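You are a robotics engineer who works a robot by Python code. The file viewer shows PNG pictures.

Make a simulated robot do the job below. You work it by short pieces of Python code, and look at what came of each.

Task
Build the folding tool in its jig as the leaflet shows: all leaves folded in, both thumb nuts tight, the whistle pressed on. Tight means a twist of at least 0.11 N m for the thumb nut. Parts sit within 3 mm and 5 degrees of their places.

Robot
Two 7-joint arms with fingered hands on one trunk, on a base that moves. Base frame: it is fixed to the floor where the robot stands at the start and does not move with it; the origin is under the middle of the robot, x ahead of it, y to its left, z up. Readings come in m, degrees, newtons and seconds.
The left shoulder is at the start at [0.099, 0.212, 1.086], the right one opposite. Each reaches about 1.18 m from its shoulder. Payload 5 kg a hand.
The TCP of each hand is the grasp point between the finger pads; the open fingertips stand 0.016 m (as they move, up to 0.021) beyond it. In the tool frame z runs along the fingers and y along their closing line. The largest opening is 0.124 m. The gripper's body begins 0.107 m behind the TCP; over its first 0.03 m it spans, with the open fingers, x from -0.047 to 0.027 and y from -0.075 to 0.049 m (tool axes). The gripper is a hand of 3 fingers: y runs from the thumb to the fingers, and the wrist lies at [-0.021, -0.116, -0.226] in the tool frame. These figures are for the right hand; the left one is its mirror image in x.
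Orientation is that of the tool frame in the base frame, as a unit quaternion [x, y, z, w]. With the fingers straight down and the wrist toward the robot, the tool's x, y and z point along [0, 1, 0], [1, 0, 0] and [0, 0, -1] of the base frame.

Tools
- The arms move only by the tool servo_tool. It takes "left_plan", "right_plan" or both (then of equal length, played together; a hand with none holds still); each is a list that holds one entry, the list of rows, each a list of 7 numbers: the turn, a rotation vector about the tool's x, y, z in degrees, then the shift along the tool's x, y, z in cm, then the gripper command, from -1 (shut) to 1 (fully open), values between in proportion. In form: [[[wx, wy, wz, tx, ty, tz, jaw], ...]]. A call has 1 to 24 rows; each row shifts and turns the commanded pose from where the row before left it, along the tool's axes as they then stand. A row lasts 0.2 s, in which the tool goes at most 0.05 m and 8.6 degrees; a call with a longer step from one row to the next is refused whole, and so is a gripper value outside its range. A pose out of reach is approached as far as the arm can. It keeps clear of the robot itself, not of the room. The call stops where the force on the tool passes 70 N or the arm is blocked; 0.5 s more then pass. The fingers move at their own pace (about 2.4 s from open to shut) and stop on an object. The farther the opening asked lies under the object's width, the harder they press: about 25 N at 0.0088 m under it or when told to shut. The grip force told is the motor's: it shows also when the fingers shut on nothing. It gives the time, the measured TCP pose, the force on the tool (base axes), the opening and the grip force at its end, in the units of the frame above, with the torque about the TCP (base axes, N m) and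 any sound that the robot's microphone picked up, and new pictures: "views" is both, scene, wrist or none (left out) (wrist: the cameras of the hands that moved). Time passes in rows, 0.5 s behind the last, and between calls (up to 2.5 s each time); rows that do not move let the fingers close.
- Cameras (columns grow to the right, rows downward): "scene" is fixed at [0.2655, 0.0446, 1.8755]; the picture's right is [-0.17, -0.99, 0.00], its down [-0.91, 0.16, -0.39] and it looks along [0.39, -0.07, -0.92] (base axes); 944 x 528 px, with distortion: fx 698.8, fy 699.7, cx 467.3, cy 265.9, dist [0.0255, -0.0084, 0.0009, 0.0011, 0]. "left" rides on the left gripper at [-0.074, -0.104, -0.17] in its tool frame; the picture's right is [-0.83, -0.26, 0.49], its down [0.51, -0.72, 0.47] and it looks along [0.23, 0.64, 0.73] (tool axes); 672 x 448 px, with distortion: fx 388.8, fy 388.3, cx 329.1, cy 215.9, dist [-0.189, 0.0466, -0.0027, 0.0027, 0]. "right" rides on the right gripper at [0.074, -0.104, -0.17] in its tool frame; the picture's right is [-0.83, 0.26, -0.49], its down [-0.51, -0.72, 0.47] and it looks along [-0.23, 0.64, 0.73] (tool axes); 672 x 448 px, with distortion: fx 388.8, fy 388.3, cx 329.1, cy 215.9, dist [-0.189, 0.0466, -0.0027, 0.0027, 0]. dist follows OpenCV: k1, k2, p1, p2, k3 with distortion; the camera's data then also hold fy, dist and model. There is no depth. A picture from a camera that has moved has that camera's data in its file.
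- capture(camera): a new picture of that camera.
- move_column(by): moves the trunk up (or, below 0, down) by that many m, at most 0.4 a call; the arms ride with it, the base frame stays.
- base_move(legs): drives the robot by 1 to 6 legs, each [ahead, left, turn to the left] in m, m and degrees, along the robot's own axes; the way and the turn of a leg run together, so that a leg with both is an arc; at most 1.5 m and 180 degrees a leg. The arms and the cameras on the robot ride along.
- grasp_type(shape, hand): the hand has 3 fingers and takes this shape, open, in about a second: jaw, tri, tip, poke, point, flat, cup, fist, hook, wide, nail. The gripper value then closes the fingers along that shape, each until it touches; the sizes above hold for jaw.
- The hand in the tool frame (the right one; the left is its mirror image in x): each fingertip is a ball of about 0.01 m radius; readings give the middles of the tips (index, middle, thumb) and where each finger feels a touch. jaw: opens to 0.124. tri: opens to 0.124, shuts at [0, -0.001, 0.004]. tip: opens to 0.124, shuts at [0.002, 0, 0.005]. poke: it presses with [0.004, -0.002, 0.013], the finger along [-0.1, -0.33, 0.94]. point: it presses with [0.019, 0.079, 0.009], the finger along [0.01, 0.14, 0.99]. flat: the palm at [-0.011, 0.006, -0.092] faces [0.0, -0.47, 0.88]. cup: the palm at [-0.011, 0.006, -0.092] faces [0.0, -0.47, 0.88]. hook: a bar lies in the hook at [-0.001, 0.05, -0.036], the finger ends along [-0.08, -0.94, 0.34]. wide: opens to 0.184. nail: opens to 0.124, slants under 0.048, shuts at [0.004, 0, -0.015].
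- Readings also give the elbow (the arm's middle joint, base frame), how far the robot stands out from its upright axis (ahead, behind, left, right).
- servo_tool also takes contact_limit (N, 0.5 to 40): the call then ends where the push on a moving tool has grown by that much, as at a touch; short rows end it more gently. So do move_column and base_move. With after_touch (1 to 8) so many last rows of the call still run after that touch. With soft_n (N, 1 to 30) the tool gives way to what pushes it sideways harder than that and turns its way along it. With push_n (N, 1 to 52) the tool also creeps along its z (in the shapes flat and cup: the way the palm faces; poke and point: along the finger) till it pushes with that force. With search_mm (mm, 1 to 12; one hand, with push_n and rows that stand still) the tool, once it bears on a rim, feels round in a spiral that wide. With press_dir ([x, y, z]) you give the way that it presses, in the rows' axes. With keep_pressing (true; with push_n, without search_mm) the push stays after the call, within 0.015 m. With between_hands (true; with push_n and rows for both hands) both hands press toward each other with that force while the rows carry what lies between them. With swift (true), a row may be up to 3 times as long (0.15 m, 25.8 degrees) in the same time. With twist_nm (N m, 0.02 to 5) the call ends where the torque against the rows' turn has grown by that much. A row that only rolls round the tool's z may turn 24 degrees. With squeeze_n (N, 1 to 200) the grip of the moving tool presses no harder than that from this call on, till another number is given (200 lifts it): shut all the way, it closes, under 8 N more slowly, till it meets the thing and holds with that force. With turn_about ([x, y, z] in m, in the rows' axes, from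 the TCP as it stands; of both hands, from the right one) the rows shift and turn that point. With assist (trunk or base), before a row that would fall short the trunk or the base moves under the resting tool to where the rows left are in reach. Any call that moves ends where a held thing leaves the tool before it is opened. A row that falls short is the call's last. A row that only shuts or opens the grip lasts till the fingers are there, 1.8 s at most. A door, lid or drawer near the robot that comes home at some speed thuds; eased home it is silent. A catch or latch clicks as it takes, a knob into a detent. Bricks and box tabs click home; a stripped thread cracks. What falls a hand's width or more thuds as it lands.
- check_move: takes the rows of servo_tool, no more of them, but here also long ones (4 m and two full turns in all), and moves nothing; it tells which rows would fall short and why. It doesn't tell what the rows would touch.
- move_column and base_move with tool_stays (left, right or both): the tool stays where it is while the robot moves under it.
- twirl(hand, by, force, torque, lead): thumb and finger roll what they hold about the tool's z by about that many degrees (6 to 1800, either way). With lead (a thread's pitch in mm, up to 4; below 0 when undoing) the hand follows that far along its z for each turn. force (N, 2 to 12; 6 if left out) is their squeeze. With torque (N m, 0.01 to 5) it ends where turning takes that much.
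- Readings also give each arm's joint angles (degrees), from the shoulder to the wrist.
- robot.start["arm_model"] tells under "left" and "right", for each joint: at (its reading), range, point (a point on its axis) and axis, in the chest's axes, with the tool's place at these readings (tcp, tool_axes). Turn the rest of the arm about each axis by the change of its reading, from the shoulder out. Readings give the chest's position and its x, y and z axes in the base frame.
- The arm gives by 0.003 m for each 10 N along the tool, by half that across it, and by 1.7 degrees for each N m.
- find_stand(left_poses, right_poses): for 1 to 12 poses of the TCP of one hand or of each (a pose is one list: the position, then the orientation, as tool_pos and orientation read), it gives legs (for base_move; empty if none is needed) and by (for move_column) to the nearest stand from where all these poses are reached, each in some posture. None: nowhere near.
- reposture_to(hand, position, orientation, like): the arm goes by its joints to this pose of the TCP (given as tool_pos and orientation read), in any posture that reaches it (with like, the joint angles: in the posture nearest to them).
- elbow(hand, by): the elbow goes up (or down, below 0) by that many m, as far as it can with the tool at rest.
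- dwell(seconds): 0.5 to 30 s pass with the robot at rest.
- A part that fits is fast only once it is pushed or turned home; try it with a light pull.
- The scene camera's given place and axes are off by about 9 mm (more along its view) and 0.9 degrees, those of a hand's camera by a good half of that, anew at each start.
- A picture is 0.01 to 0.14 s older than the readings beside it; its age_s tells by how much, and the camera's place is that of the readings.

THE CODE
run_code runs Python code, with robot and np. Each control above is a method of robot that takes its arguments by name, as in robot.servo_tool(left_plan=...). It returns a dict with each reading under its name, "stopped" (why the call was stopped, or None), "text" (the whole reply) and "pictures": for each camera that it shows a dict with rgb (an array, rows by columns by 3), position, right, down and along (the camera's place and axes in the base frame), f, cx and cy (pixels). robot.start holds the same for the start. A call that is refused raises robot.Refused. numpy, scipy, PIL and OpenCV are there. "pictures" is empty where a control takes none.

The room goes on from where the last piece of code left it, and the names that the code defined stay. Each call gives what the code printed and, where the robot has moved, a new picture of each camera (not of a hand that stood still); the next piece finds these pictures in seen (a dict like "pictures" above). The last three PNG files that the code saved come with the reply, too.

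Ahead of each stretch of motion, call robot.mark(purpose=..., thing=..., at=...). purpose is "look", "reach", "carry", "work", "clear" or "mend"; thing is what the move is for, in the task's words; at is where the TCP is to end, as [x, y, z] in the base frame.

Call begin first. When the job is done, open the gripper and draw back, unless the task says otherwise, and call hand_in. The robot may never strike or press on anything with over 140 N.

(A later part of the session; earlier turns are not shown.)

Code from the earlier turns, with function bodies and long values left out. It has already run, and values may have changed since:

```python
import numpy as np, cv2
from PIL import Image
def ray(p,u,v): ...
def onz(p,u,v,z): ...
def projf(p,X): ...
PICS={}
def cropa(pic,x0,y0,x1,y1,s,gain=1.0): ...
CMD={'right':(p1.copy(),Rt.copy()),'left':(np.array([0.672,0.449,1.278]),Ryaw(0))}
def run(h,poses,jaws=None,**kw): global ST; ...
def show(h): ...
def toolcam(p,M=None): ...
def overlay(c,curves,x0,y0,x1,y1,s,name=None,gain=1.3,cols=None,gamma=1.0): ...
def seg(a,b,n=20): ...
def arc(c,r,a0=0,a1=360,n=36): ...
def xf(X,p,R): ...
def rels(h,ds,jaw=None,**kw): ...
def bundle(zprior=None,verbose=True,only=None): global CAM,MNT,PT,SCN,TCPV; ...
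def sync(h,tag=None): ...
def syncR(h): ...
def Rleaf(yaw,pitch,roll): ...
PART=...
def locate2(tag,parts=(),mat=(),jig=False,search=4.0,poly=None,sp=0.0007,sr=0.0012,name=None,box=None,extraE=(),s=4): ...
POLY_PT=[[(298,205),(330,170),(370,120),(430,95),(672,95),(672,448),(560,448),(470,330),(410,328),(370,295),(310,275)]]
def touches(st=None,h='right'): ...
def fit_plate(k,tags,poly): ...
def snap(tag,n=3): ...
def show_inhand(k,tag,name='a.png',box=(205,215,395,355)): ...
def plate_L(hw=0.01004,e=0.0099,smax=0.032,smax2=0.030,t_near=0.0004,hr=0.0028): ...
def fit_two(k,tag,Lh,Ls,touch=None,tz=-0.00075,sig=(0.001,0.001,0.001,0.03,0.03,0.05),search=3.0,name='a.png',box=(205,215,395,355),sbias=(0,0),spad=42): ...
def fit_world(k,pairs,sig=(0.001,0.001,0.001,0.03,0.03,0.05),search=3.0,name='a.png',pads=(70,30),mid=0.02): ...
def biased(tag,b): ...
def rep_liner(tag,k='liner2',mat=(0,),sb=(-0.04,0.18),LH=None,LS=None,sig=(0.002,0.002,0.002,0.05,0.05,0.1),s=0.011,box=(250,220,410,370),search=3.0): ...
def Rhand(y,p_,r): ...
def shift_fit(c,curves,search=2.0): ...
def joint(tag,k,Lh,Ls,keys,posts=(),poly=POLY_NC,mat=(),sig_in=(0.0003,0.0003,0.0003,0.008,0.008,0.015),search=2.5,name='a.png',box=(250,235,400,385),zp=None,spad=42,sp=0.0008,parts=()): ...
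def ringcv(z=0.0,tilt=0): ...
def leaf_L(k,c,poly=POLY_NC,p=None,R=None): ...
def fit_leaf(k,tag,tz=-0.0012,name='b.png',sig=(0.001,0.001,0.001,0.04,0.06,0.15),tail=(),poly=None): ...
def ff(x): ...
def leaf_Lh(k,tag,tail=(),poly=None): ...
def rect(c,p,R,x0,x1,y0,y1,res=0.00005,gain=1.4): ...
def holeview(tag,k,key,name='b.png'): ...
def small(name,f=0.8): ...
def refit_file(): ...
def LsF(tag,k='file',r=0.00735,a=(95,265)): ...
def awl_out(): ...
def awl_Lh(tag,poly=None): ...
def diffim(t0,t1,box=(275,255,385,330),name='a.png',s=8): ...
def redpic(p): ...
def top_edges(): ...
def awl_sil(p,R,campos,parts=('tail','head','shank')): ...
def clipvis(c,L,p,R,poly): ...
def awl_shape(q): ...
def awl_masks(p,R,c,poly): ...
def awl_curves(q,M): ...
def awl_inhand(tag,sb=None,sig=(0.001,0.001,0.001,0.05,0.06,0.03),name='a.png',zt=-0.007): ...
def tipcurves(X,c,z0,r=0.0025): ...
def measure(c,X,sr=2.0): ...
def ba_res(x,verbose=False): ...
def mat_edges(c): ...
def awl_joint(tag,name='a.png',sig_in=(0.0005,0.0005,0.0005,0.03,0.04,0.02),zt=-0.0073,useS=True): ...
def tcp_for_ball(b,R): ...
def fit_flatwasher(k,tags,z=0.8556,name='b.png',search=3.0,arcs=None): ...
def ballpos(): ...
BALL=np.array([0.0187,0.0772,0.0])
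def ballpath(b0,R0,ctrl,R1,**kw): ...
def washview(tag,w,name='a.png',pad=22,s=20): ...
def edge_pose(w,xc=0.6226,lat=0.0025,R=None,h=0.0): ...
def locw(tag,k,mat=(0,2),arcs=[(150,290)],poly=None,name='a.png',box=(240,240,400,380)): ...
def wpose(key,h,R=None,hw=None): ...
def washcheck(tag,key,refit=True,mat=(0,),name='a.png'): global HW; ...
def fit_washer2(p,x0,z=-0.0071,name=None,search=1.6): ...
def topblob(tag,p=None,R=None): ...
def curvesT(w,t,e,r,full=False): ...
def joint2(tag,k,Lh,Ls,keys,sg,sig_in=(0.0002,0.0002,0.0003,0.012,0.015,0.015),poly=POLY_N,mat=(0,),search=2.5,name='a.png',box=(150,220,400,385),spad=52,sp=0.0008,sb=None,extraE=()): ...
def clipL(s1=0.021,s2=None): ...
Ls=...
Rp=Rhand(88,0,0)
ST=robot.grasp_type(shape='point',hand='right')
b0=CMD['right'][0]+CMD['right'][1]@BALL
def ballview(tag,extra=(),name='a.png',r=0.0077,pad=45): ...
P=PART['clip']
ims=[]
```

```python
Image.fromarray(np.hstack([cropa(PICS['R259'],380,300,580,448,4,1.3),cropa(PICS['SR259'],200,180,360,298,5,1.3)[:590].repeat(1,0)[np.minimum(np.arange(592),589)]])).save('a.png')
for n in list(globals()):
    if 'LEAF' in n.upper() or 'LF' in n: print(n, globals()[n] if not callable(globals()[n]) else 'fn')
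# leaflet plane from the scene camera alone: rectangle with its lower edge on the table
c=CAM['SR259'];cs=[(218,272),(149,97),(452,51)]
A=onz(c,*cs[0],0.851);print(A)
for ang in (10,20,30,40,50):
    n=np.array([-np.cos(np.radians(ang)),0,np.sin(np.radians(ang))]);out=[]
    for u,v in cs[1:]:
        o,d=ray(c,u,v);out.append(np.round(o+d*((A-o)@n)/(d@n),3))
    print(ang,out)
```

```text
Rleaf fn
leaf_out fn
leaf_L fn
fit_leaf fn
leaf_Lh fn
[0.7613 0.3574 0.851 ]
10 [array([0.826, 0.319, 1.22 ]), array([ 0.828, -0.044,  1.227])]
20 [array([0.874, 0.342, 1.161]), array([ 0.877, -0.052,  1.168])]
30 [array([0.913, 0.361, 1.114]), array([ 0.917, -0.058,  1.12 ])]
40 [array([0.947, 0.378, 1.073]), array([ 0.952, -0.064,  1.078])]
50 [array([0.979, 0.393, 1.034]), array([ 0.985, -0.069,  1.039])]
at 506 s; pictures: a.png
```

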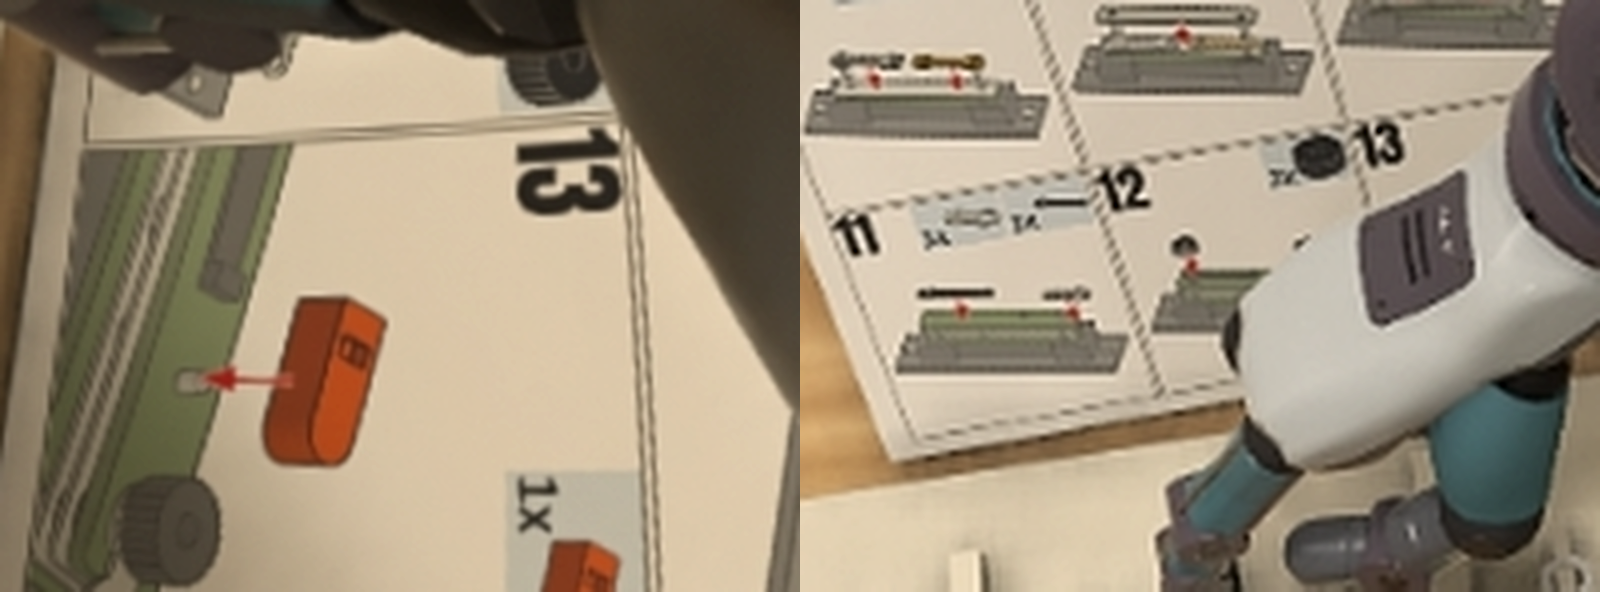

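```python
sync('right');syncR('right')
R70=Rhand(72,0,0)
b0=CMD['right'][0]+CMD['right'][1]@BALL
ps=ballpath(b0,CMD['right'][1],[b0+[0,-0.003,0.018],[0.715,0.246,0.890],[0.742,0.2505,0.893],[0.7405,0.2505,0.8685]],R70,vmax=0.018,rot=(0.1,0.8))
print(len(ps))
robot.mark(purpose='mend',thing='clip',at=list(np.round(tcp_for_ball([0.7095,0.2495,0.8637],R70),4)))
run('right',ps)
show('right');snap('R262');print(ballpos())
locate2('R262',mat=(0,),poly=POLY_PT)
fit_world('clip',[('R262',[arc([0,0,0],0.0074,50,310,30),seg([0.008,-0.0047,-0.0002],[0.03,-0.004,-0.0002],14),seg([0.008,0.0047,0],[0.03,0.004,0],14),arc([0,0,0],0.0027,0,360,14)]),(biased('SR262',(0,0)),Ls)],sig=(0.002,0.002,0.002,0.1,0.1,0.3),search=3,pads=(60,35),mid=0.025,name='b.png')
ballview('R262',[xf(X,P['p'],P['R']) for X in clipL(0.046)])
```

```text
8
t 507.5 right [0.7362 0.1692 0.8674] -cmd mm [ 1.8 -2.1 -1.1] ypr [72.28  0.19 -0.26] F [0.6, -1.1, 0.1] T [-0.01, 0.01, -0.01] open 0.1192 grip 0.2
   q [116.0, 24.3, -92.4, 74.9, 103.0, -50.5, -28.0] elbow [0.413, -0.2672, 1.1394] tips [[0.0186, 0.0782, -0.0009], [-0.0144, -0.0095, -0.0684], [0.0231, 0.037, -0.0326]]
    ["right joints allow a turn about the tool's z of: [210.0, -80.0]"]
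[0.7423 0.2494 0.868 ]
edge rms px 0.12 med 0.09 n 73 used 73
R262 tcp [0.7358 0.1692 0.8674] d [-0.41 -0.    0.03 -0.01  0.   -0.09]
edge rms px 0.19 med 0.14 n 112 used 84
clip [0.6795 0.248  0.8592] ypr [ -0.05 -10.99  38.53]
ball visual [0.742  0.2493 0.868 ]
at 507 s; pictures: scene, right, b.png, a.png
```

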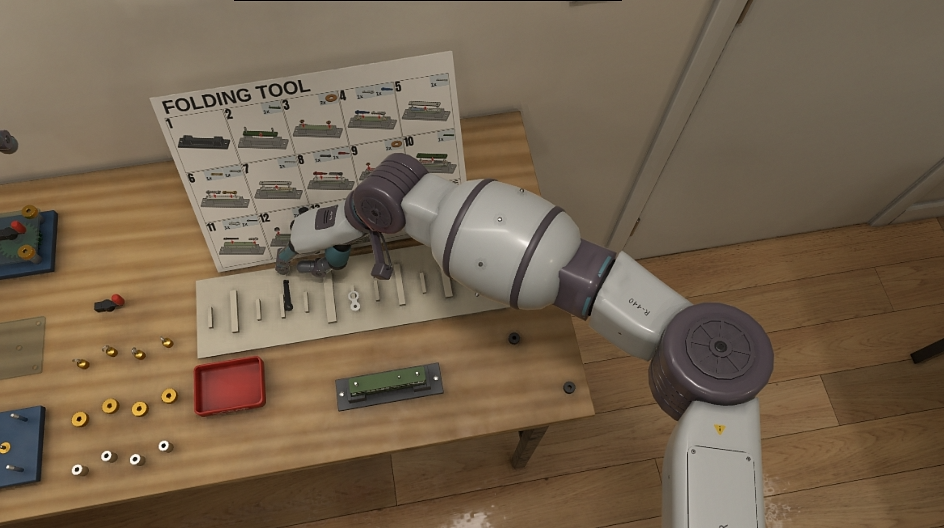

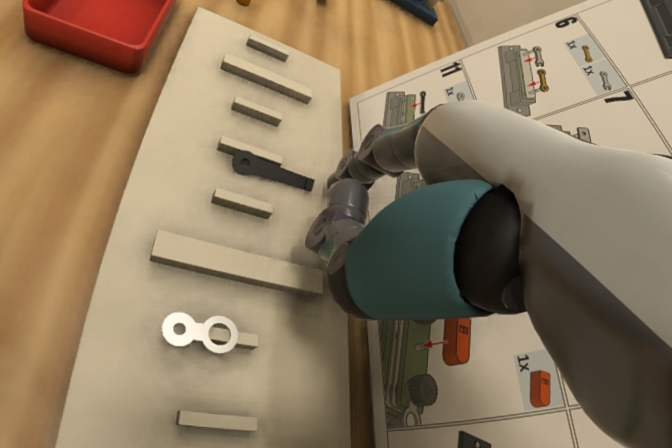

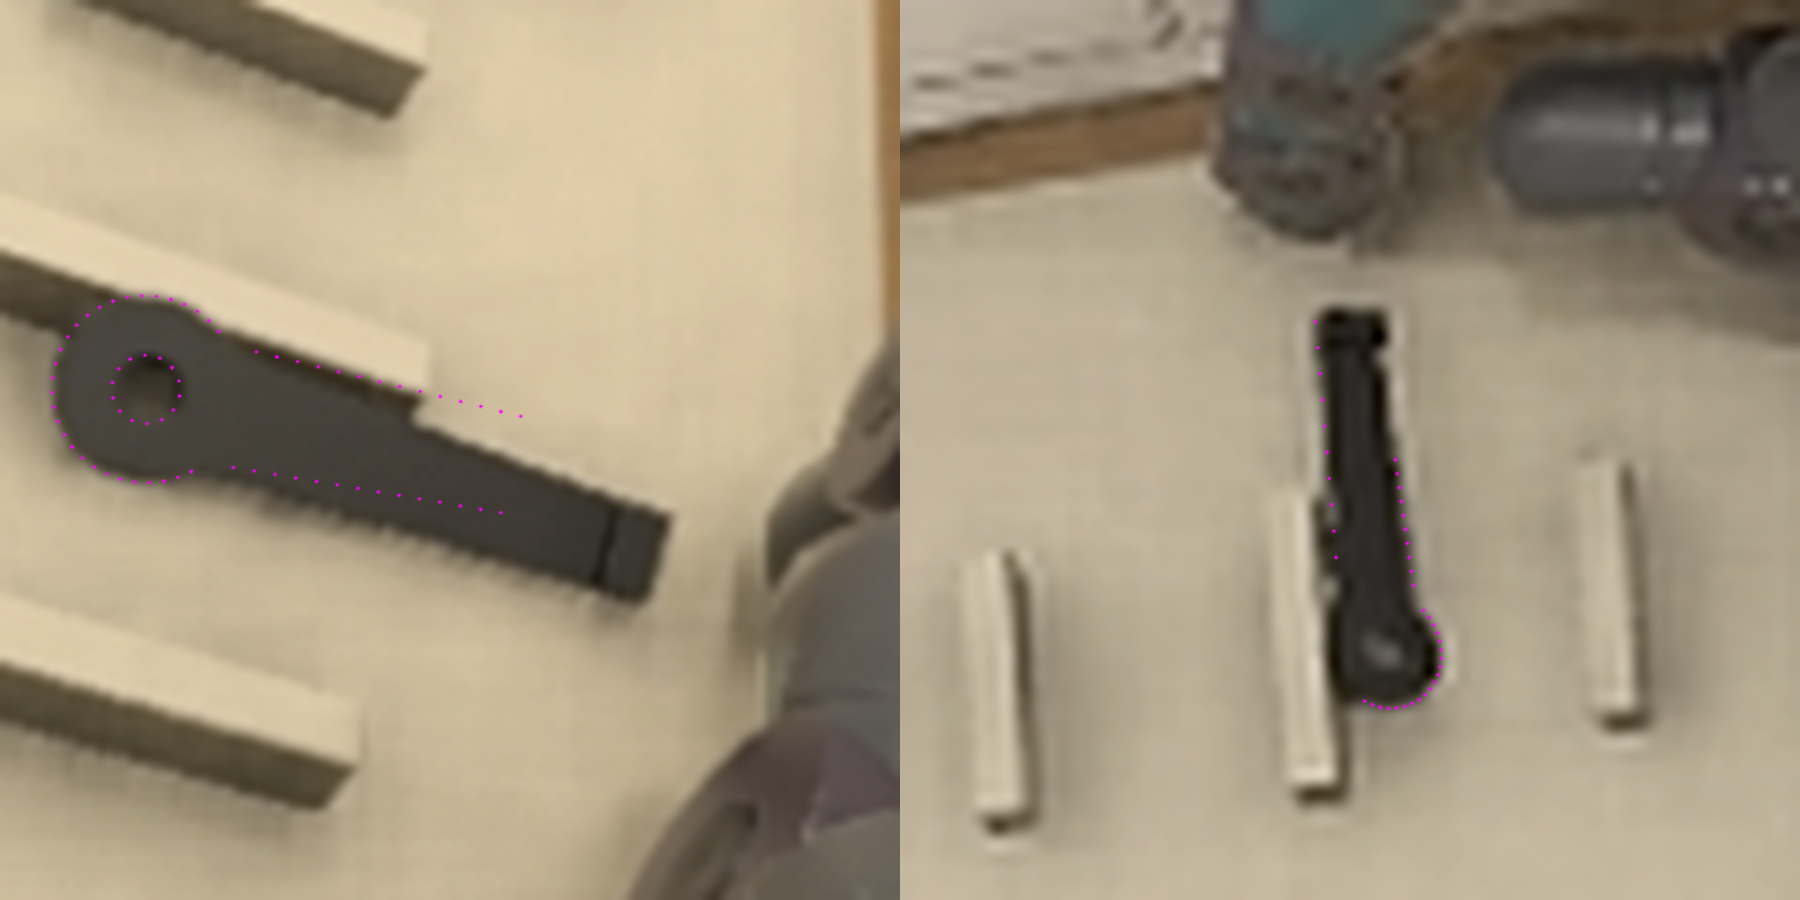

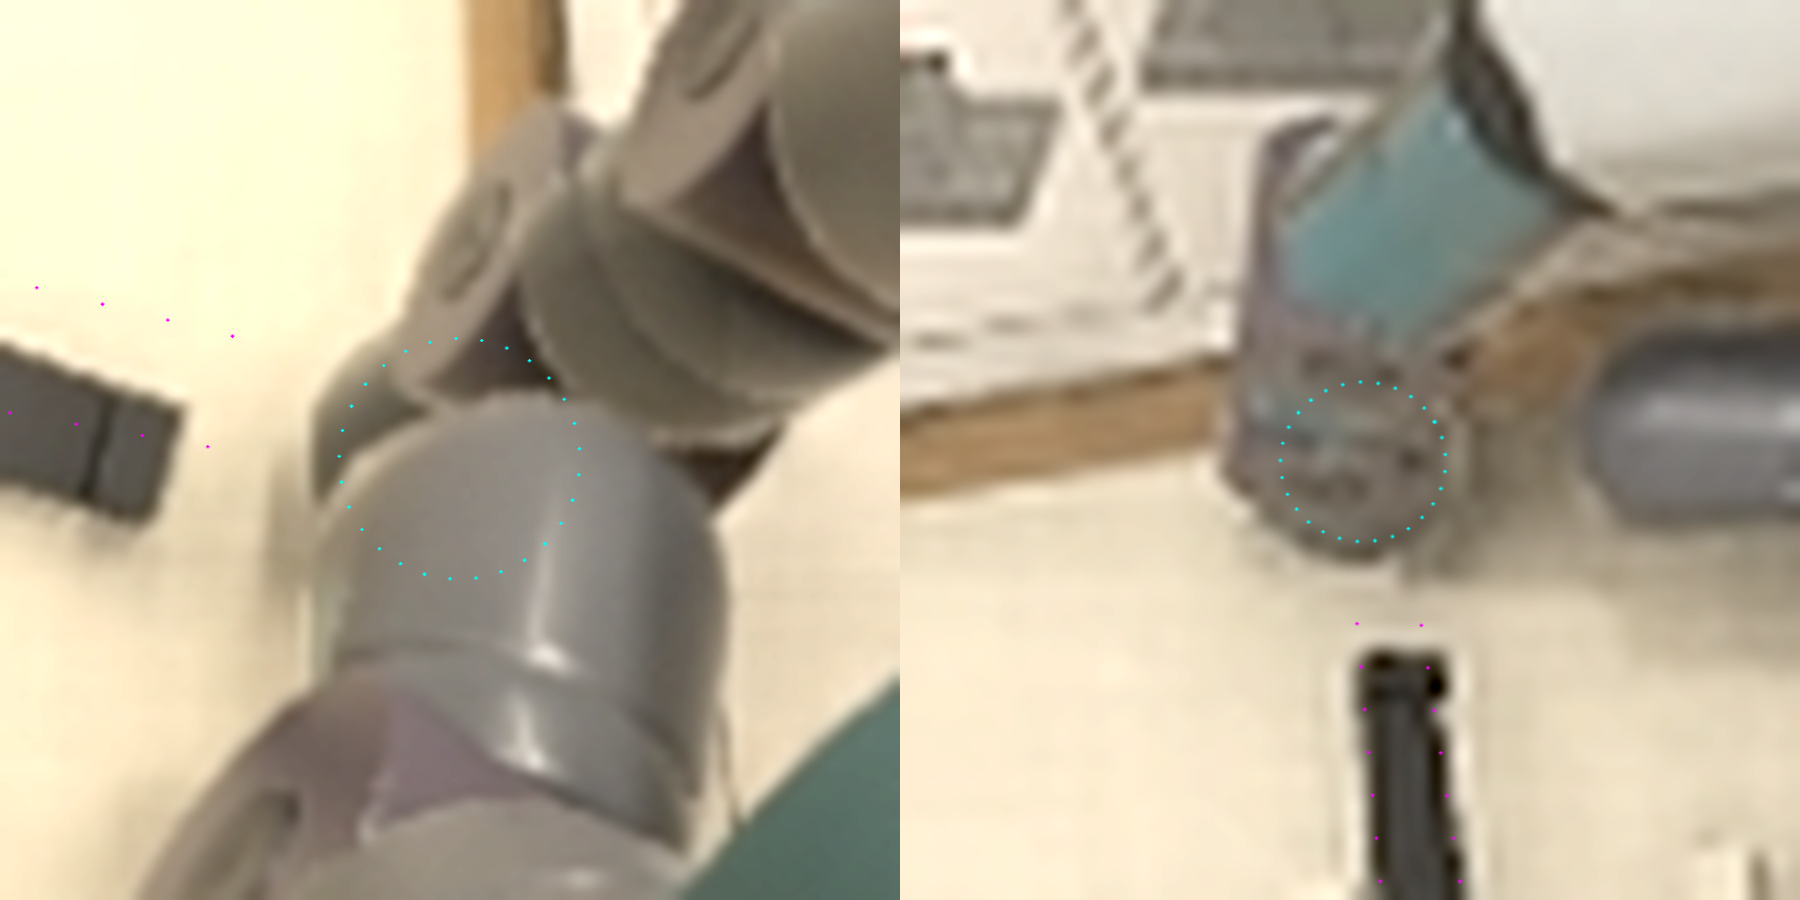

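```python
P['p']=np.array([0.6795,0.248,0.8592]);P['R']=Rleaf(0.0,0.04,0.63)
Lh2=[arc([0,0,0],0.0074,60,310,30),seg([0.008,-0.0047,-0.0005],[0.040,-0.0037,-0.0005],14),seg([0.024,0.0042,0],[0.04,0.0037,0],8),arc([0,0,0],0.0027,0,360,14)]
Ls2=[arc([0,0,0],0.0074,150,310,20),seg([0.008,-0.0047,0],[0.038,-0.0038,0],10),seg([0.026,0.0041,-0.001],[0.042,0.0037,-0.001],10)]
fit_world('clip',[('R262',Lh2),(biased('SR262',(0,0)),Ls2)],sig=(0.002,0.002,0.001,0.1,0.05,0.3),search=3,pads=(60,35),mid=0.02,name='b.png')
print(xf([[0,0.0074,0],[0,-0.0074,-0.001],[0.02,0.0043,-0.001],[0.02,-0.0043,-0.001],[0.046,0.0037,0],[0.046,-0.0037,-0.001]],P['p'],P['R']))
```

```text
edge rms px 0.28 med 0.19 n 106 used 101
clip [0.6795 0.2484 0.8587] ypr [ 1.15  0.48 34.96]
[[0.6794 0.2545 0.8629]
 [0.6796 0.2429 0.8536]
 [0.6994 0.2529 0.8601]
 [0.6995 0.2459 0.8552]
 [0.7254 0.2524 0.8604]
 [0.7255 0.2469 0.8553]]
at 507 s; pictures: b.png
```

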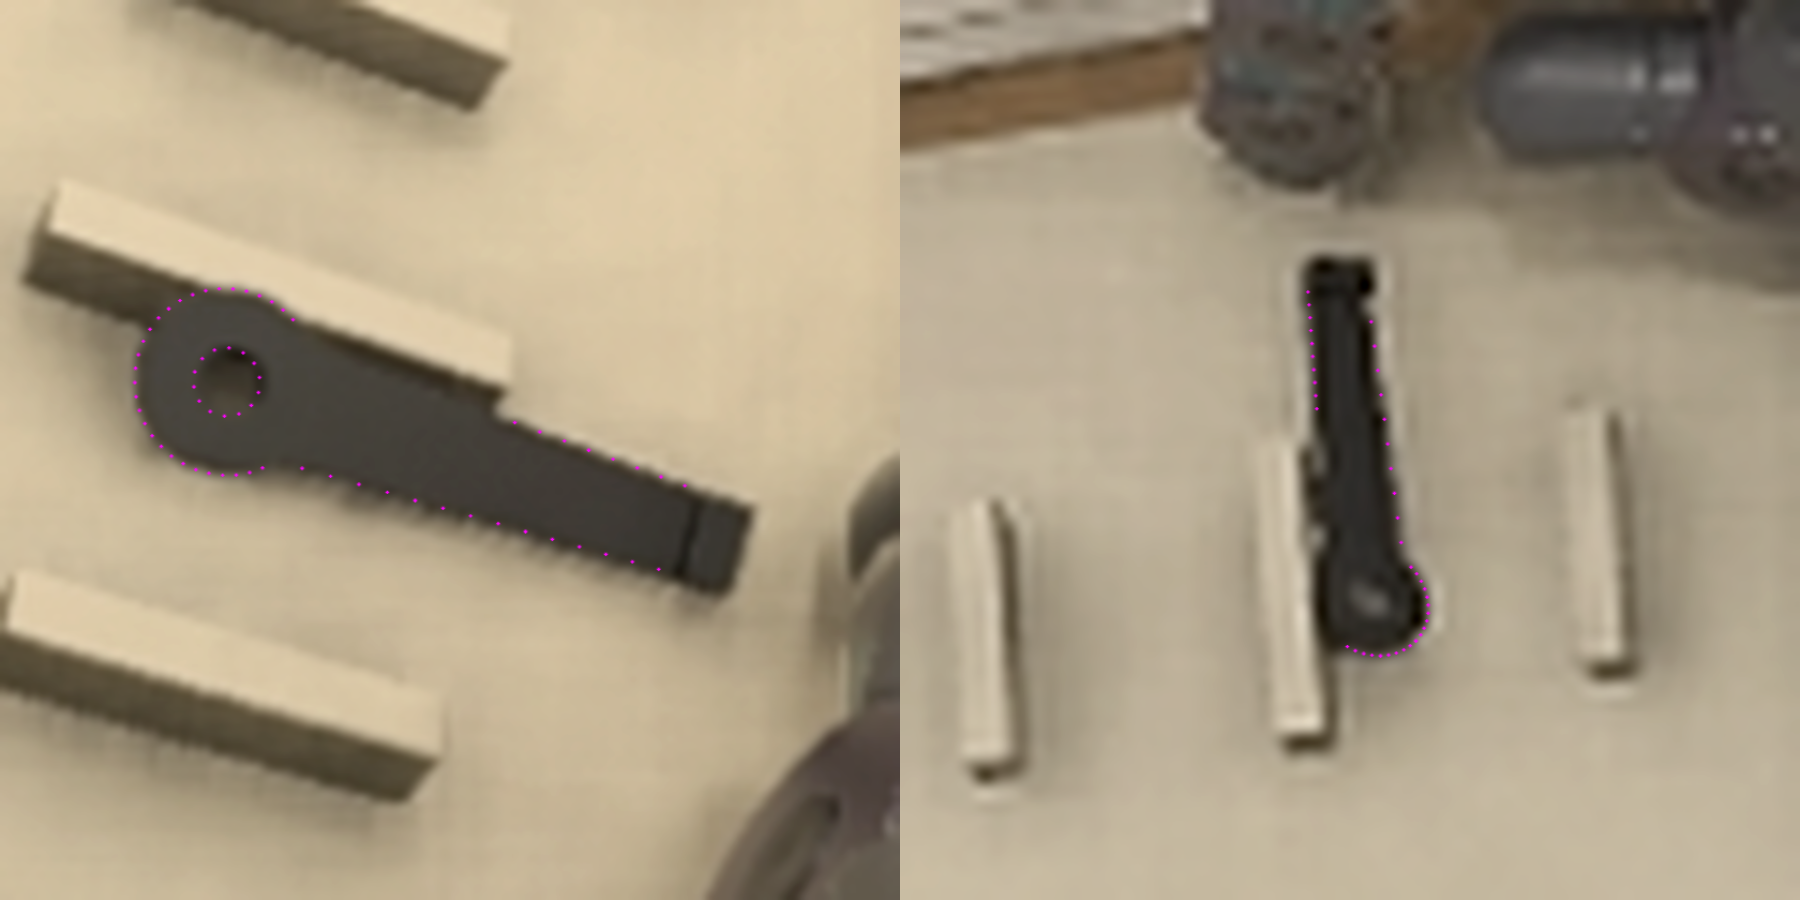

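```python
sync('right')
b=ballpos();pts=[(0.7395,0.2487,0.8650),(0.736,0.2485,0.8640),(0.7315,0.2485,0.8638),(0.727,0.2484,0.8638),(0.7225,0.2483,0.8638),(0.718,0.2481,0.8638),(0.7135,0.2479,0.8638),(0.7095,0.2478,0.8638)]
rels('right',[np.array(q)-b for q in pts],contact_limit=3)
show('right');snap('R263');print(ballpos(),touches())
locate2('R263',mat=(0,),poly=POLY_PT)
ballview('R263',pad=80)
```

```text
t 509.4 right [0.7024 0.168  0.8631] -cmd mm [-1.   0.4 -0.1] ypr [72.06 -0.17 -0.32] F [0.7, -1.1, -0.3] T [0.07, -0.02, -0.08] open 0.1192 grip 0.0
   q [117.0, 27.3, -94.3, 82.2, 100.4, -48.1, -22.8] elbow [0.4049, -0.2856, 1.1424] tips [[0.0183, 0.0774, 0.0006], [-0.0144, -0.0095, -0.0684], [0.0231, 0.037, -0.0326]]
    ['right_touch: [[0.0259, 0.082, 0.0007], -, -]', "right joints allow a turn about the tool's z of: [190.0, -140.0]"]
[0.7088 0.2473 0.8626] [array([0.0259, 0.082 , 0.0007]), None, None]
edge rms px 0.11 med 0.07 n 72 used 72
R263 tcp [0.7022 0.168  0.8631] d [-0.19 -0.   -0.02 -0.01 -0.    0.06]
ball visual [0.7086 0.2473 0.8626]
at 509 s; pictures: scene, right, a.png
```

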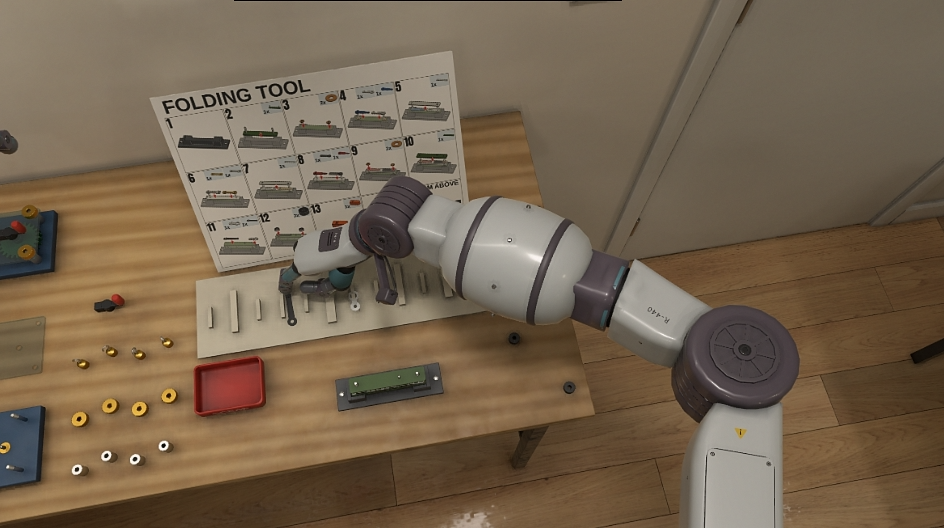

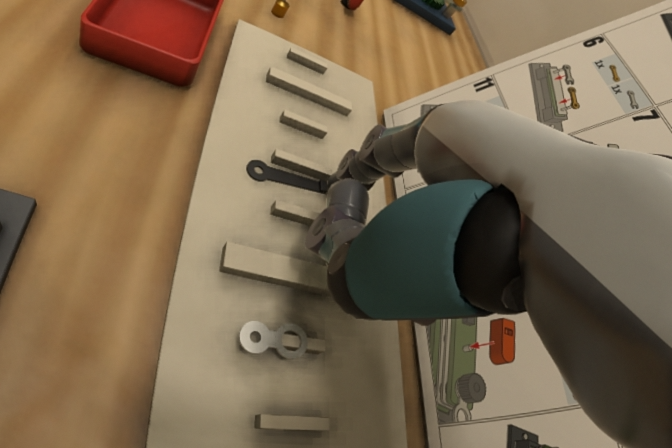

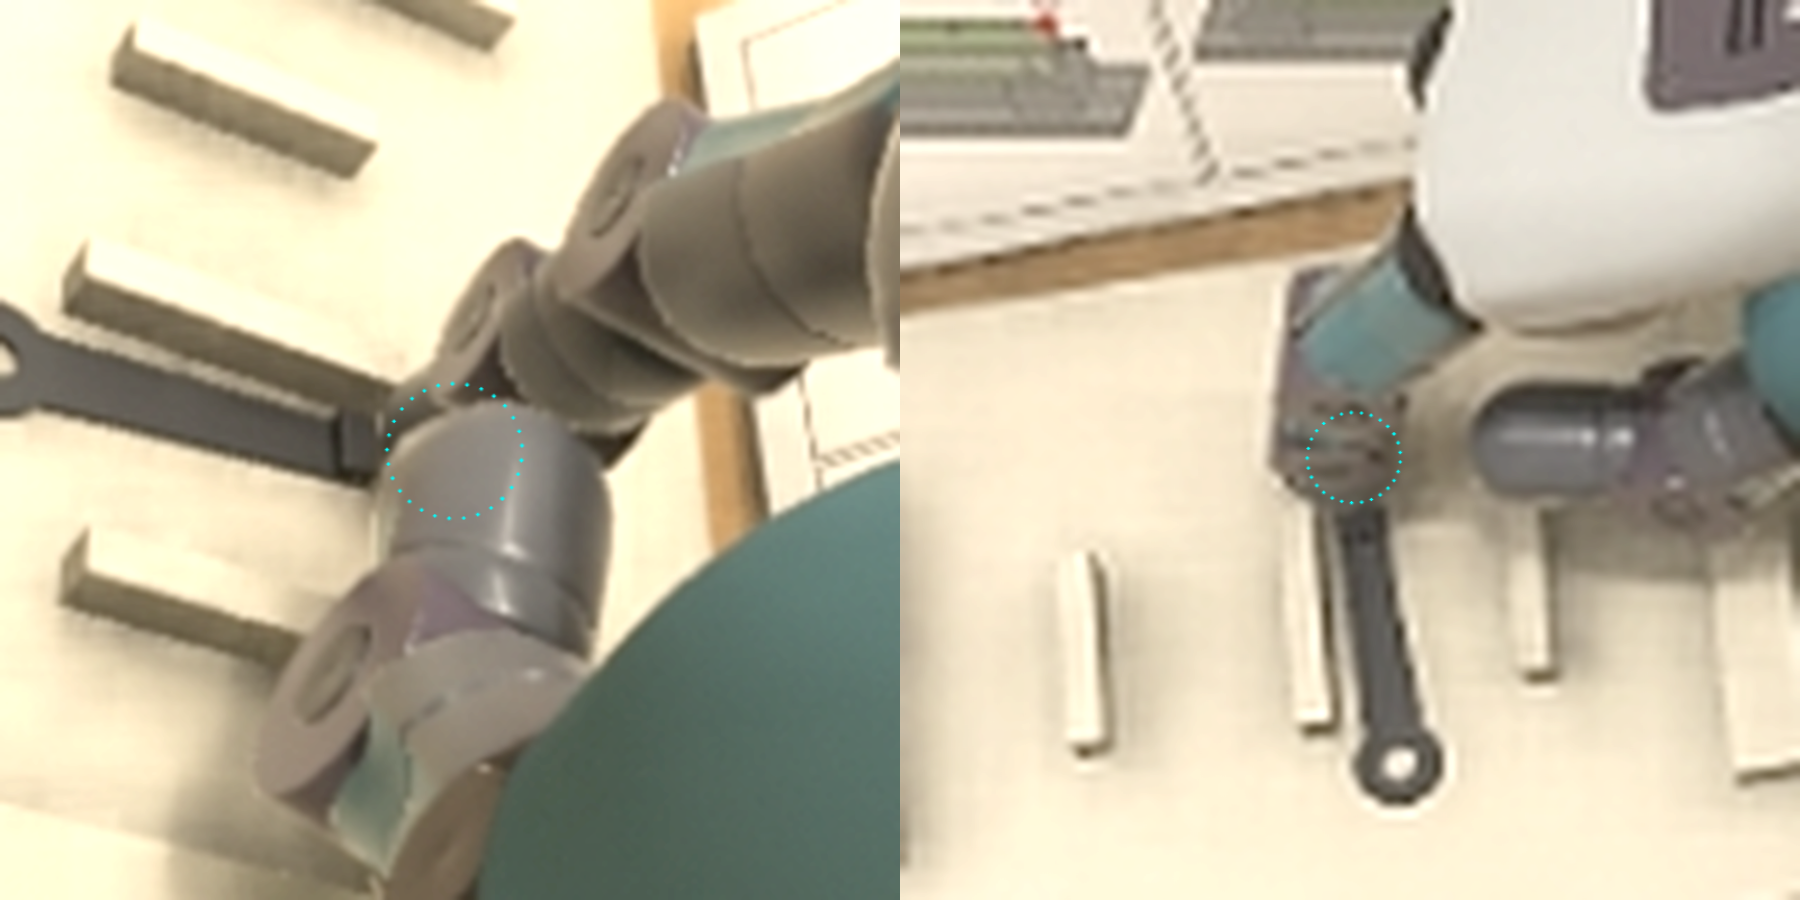

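```python
h=onz(CAM['R263'],257,170,0.8556);print(h)
P['p']=h;P['R']=Rleaf(0.06,0,0)
fit_world('clip',[('R263',clipL(0.04)),(biased('SR263',(0,0)),clipL(0.036))],sig=(0.002,0.002,0.0002,0.1,0.003,0.003),search=3,pads=(60,35),mid=0.02,name='b.png')
h=P['p'].copy()
sync('right');R80=Rhand(84,0,0)
robot.mark(purpose='mend',thing='clip',at=list(np.round(tcp_for_ball([0.613,0.232,0.864],R80),4)))
b0=CMD['right'][0]+CMD['right'][1]@BALL
ps=ballpath(b0,CMD['right'][1],[b0+[0.002,-0.001,0.017],[0.69,0.244,0.889],[h[0],h[1],0.889],[h[0]+0.0005,h[1],0.8680]],R80,vmax=0.016,rot=(0.15,0.8))
run('right',ps)
show('right');snap('R264');print(ballpos())
locate2('R264',mat=(0,),poly=POLY_PT)
ballview('R264',[xf(X,P['p'],P['R']) for X in clipL(0.046)],r=0.0088)
```

```text
[0.6545 0.2442 0.8556]
edge rms px 0.32 med 0.21 n 128 used 126
clip [0.6552 0.2451 0.8553] ypr [ 4.49 -0.03  0.06]
t 511.2 right [0.6666 0.168  0.8683] -cmd mm [0.4 1.6 0.3] ypr [83.93 -0.23 -0.1 ] F [0.6, 0.6, 0.0] T [-0.05, 0.01, 0.0] open 0.1192 grip 0.0
   q [115.4, 28.6, -91.5, 84.7, 105.6, -53.0, -35.2] elbow [0.4023, -0.2987, 1.1342] tips [[0.019, 0.0782, 0.0004], [-0.0144, -0.0095, -0.0684], [0.0231, 0.037, -0.0326]]
    ["right joints allow a turn about the tool's z of: [190.0, -140.0]"]
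[0.656  0.2478 0.8682]
edge rms px 0.09 med 0.06 n 73 used 73
R264 tcp [0.6663 0.168  0.8682] d [-0.34  0.   -0.07  0.01  0.   -0.04]
ball visual [0.6557 0.2478 0.8681]
at 511 s; pictures: scene, right, b.png, a.png
```

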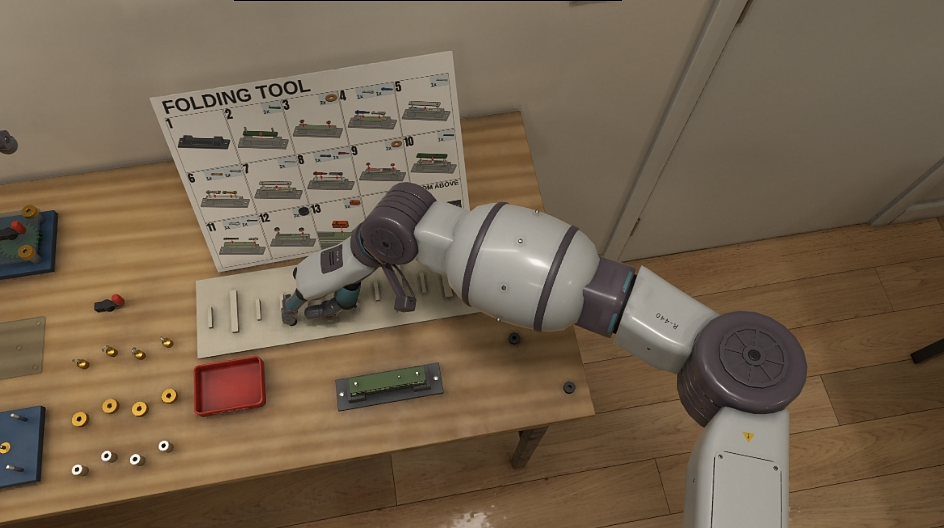

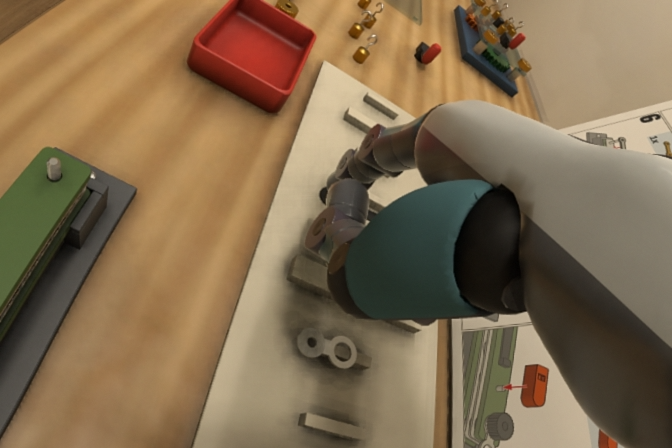

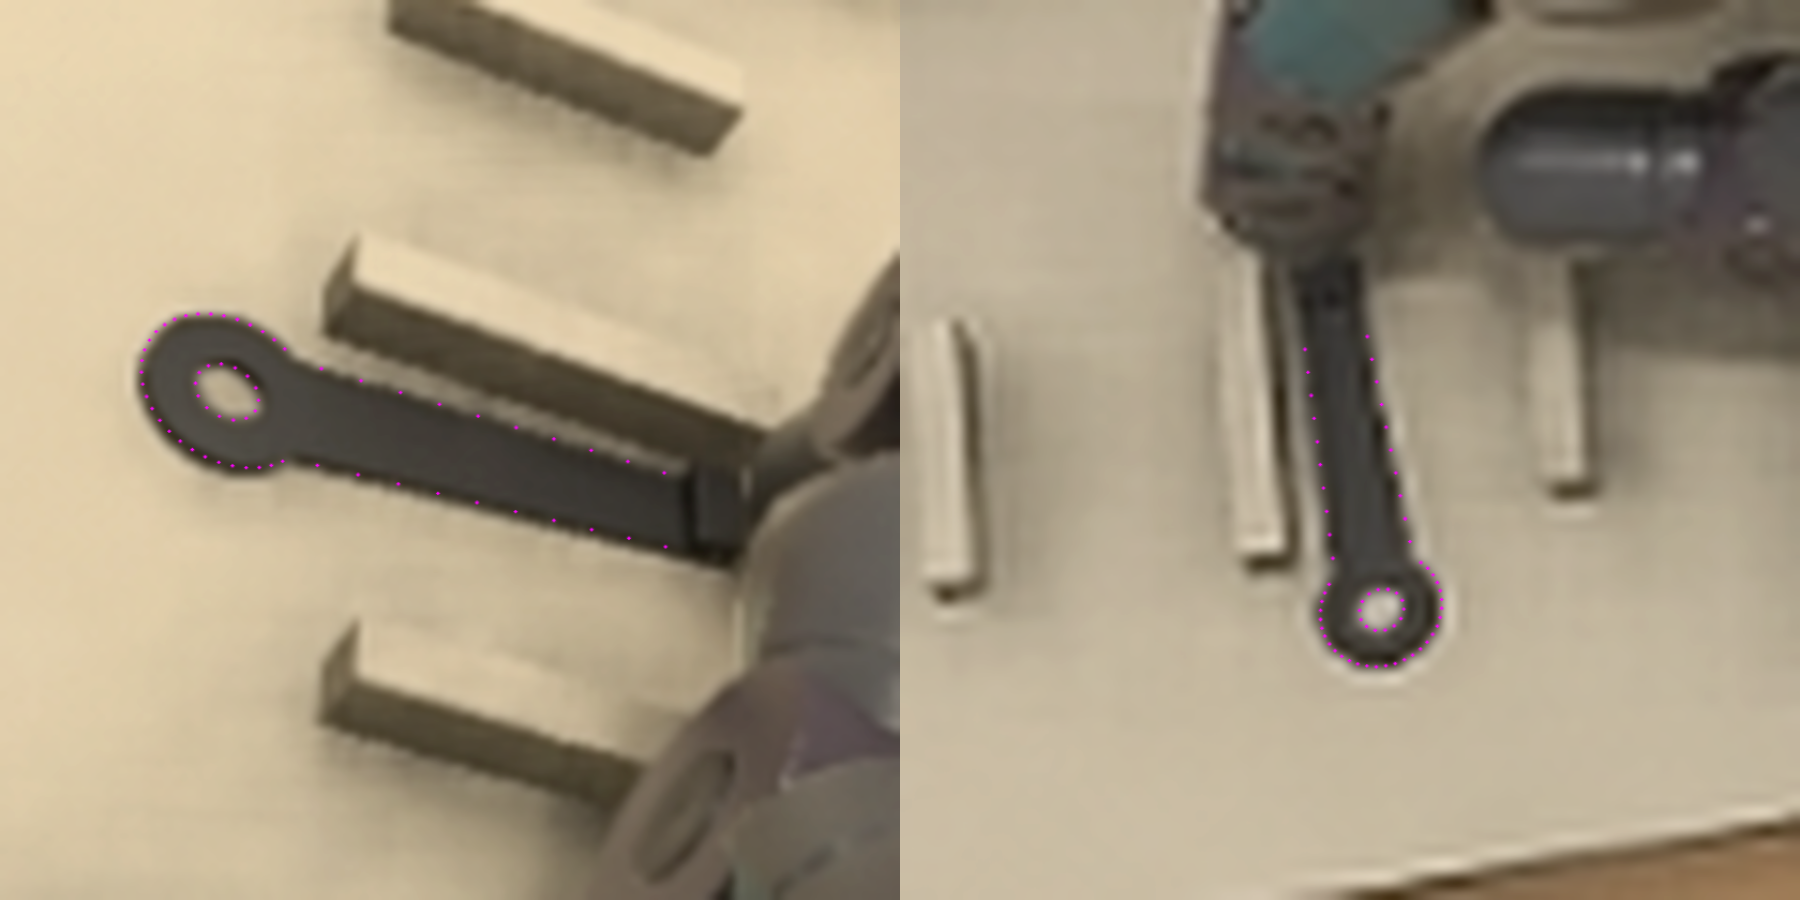

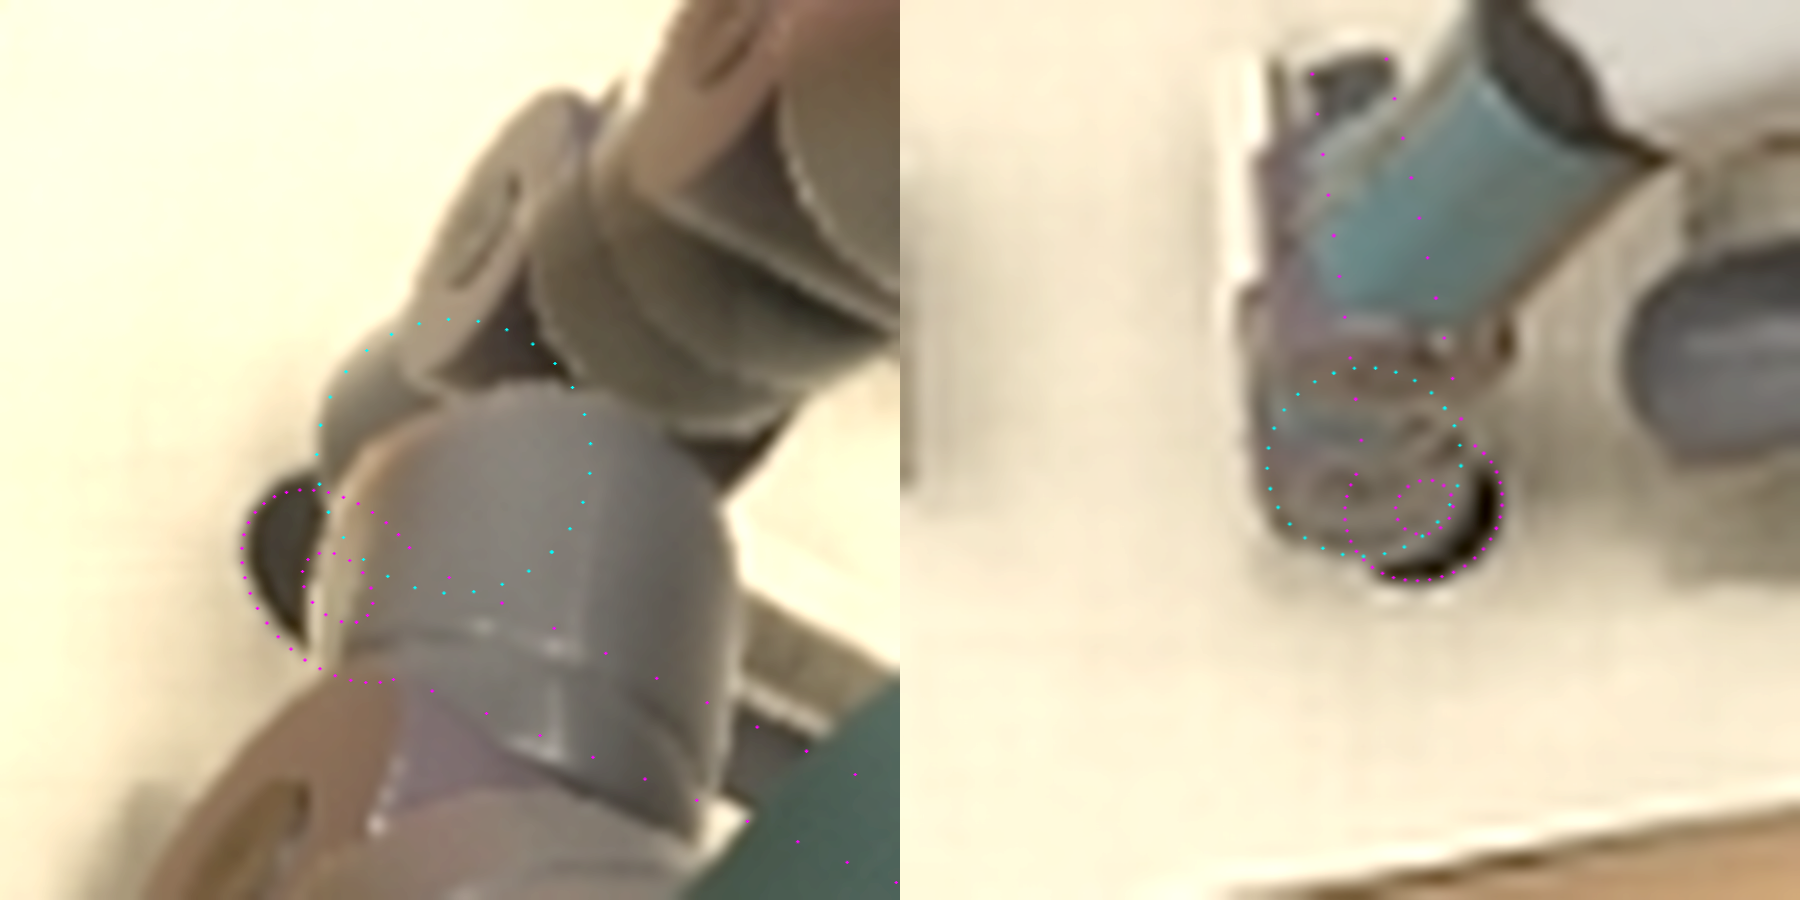

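```python
sync('right')
dy=-0.0027
rels('right',[(0,dy*0.7,-0.001),(0,dy,-0.0022),(0,dy,-0.0032),(0,dy,-0.004),(0,dy,-0.0048),(0,dy,-0.0056),(0,dy,-0.0064)],contact_limit=1.5)
b=ballpos();print(b,touches(),ST['right_contact_force'],ST['right_fingertips'][0])
sync('right');syncR('right')
if ST['stopped'] and b[2]<0.8655:
    D=np.array([0.6235-b[0],0.2350-b[1],0])
    rels('right',[D*f for f in (0.05,0.15,0.28,0.42,0.56,0.70,0.84,0.95,1.0)],push_n=1.8)
show('right');snap('R265');print(ballpos(),touches())
locate2('R265',mat=(0,),poly=POLY_PT)
ballview('R265',pad=70,r=0.0088)
```

```text
!! stopped in row 7 (right hand): the force on the tool changed by as much as was asked; the commanded pose now lies on the row's line, as far along as the tool got []
[0.6549 0.2445 0.8641] [array([0.0184, 0.0773, 0.0078]), None, None] [-0.7, -1.0, 2.8] [0.019, 0.0782, 0.0004]
t 515.8 right [0.6351 0.1558 0.8634] -cmd mm [ 1.1  0.6 -0.3] ypr [84.15 -0.57  0.03] F [1.0, -0.2, 3.8] T [0.25, 0.02, -0.1] open 0.119 grip 0.1
   q [114.7, 31.9, -91.5, 90.8, 103.3, -51.8, -32.3] elbow [0.3889, -0.3223, 1.1292] tips [[0.0196, 0.0769, 0.0012], [-0.0144, -0.0095, -0.0684], [0.0231, 0.037, -0.0326]]
    ['right_touch: [[0.0194, 0.0761, 0.009], -, -]', "right joints allow a turn about the tool's z of: [190.0, -150.0]"]
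[0.6234 0.2343 0.863 ] [array([0.0194, 0.0761, 0.009 ]), None, None]
edge rms px 0.12 med 0.07 n 49 used 49
R265 tcp [0.6354 0.1558 0.8635] d [ 0.3  -0.    0.12  0.   -0.   -0.01]
ball visual [0.6237 0.2343 0.8631]
at 516 s; pictures: scene, right, a.png
```

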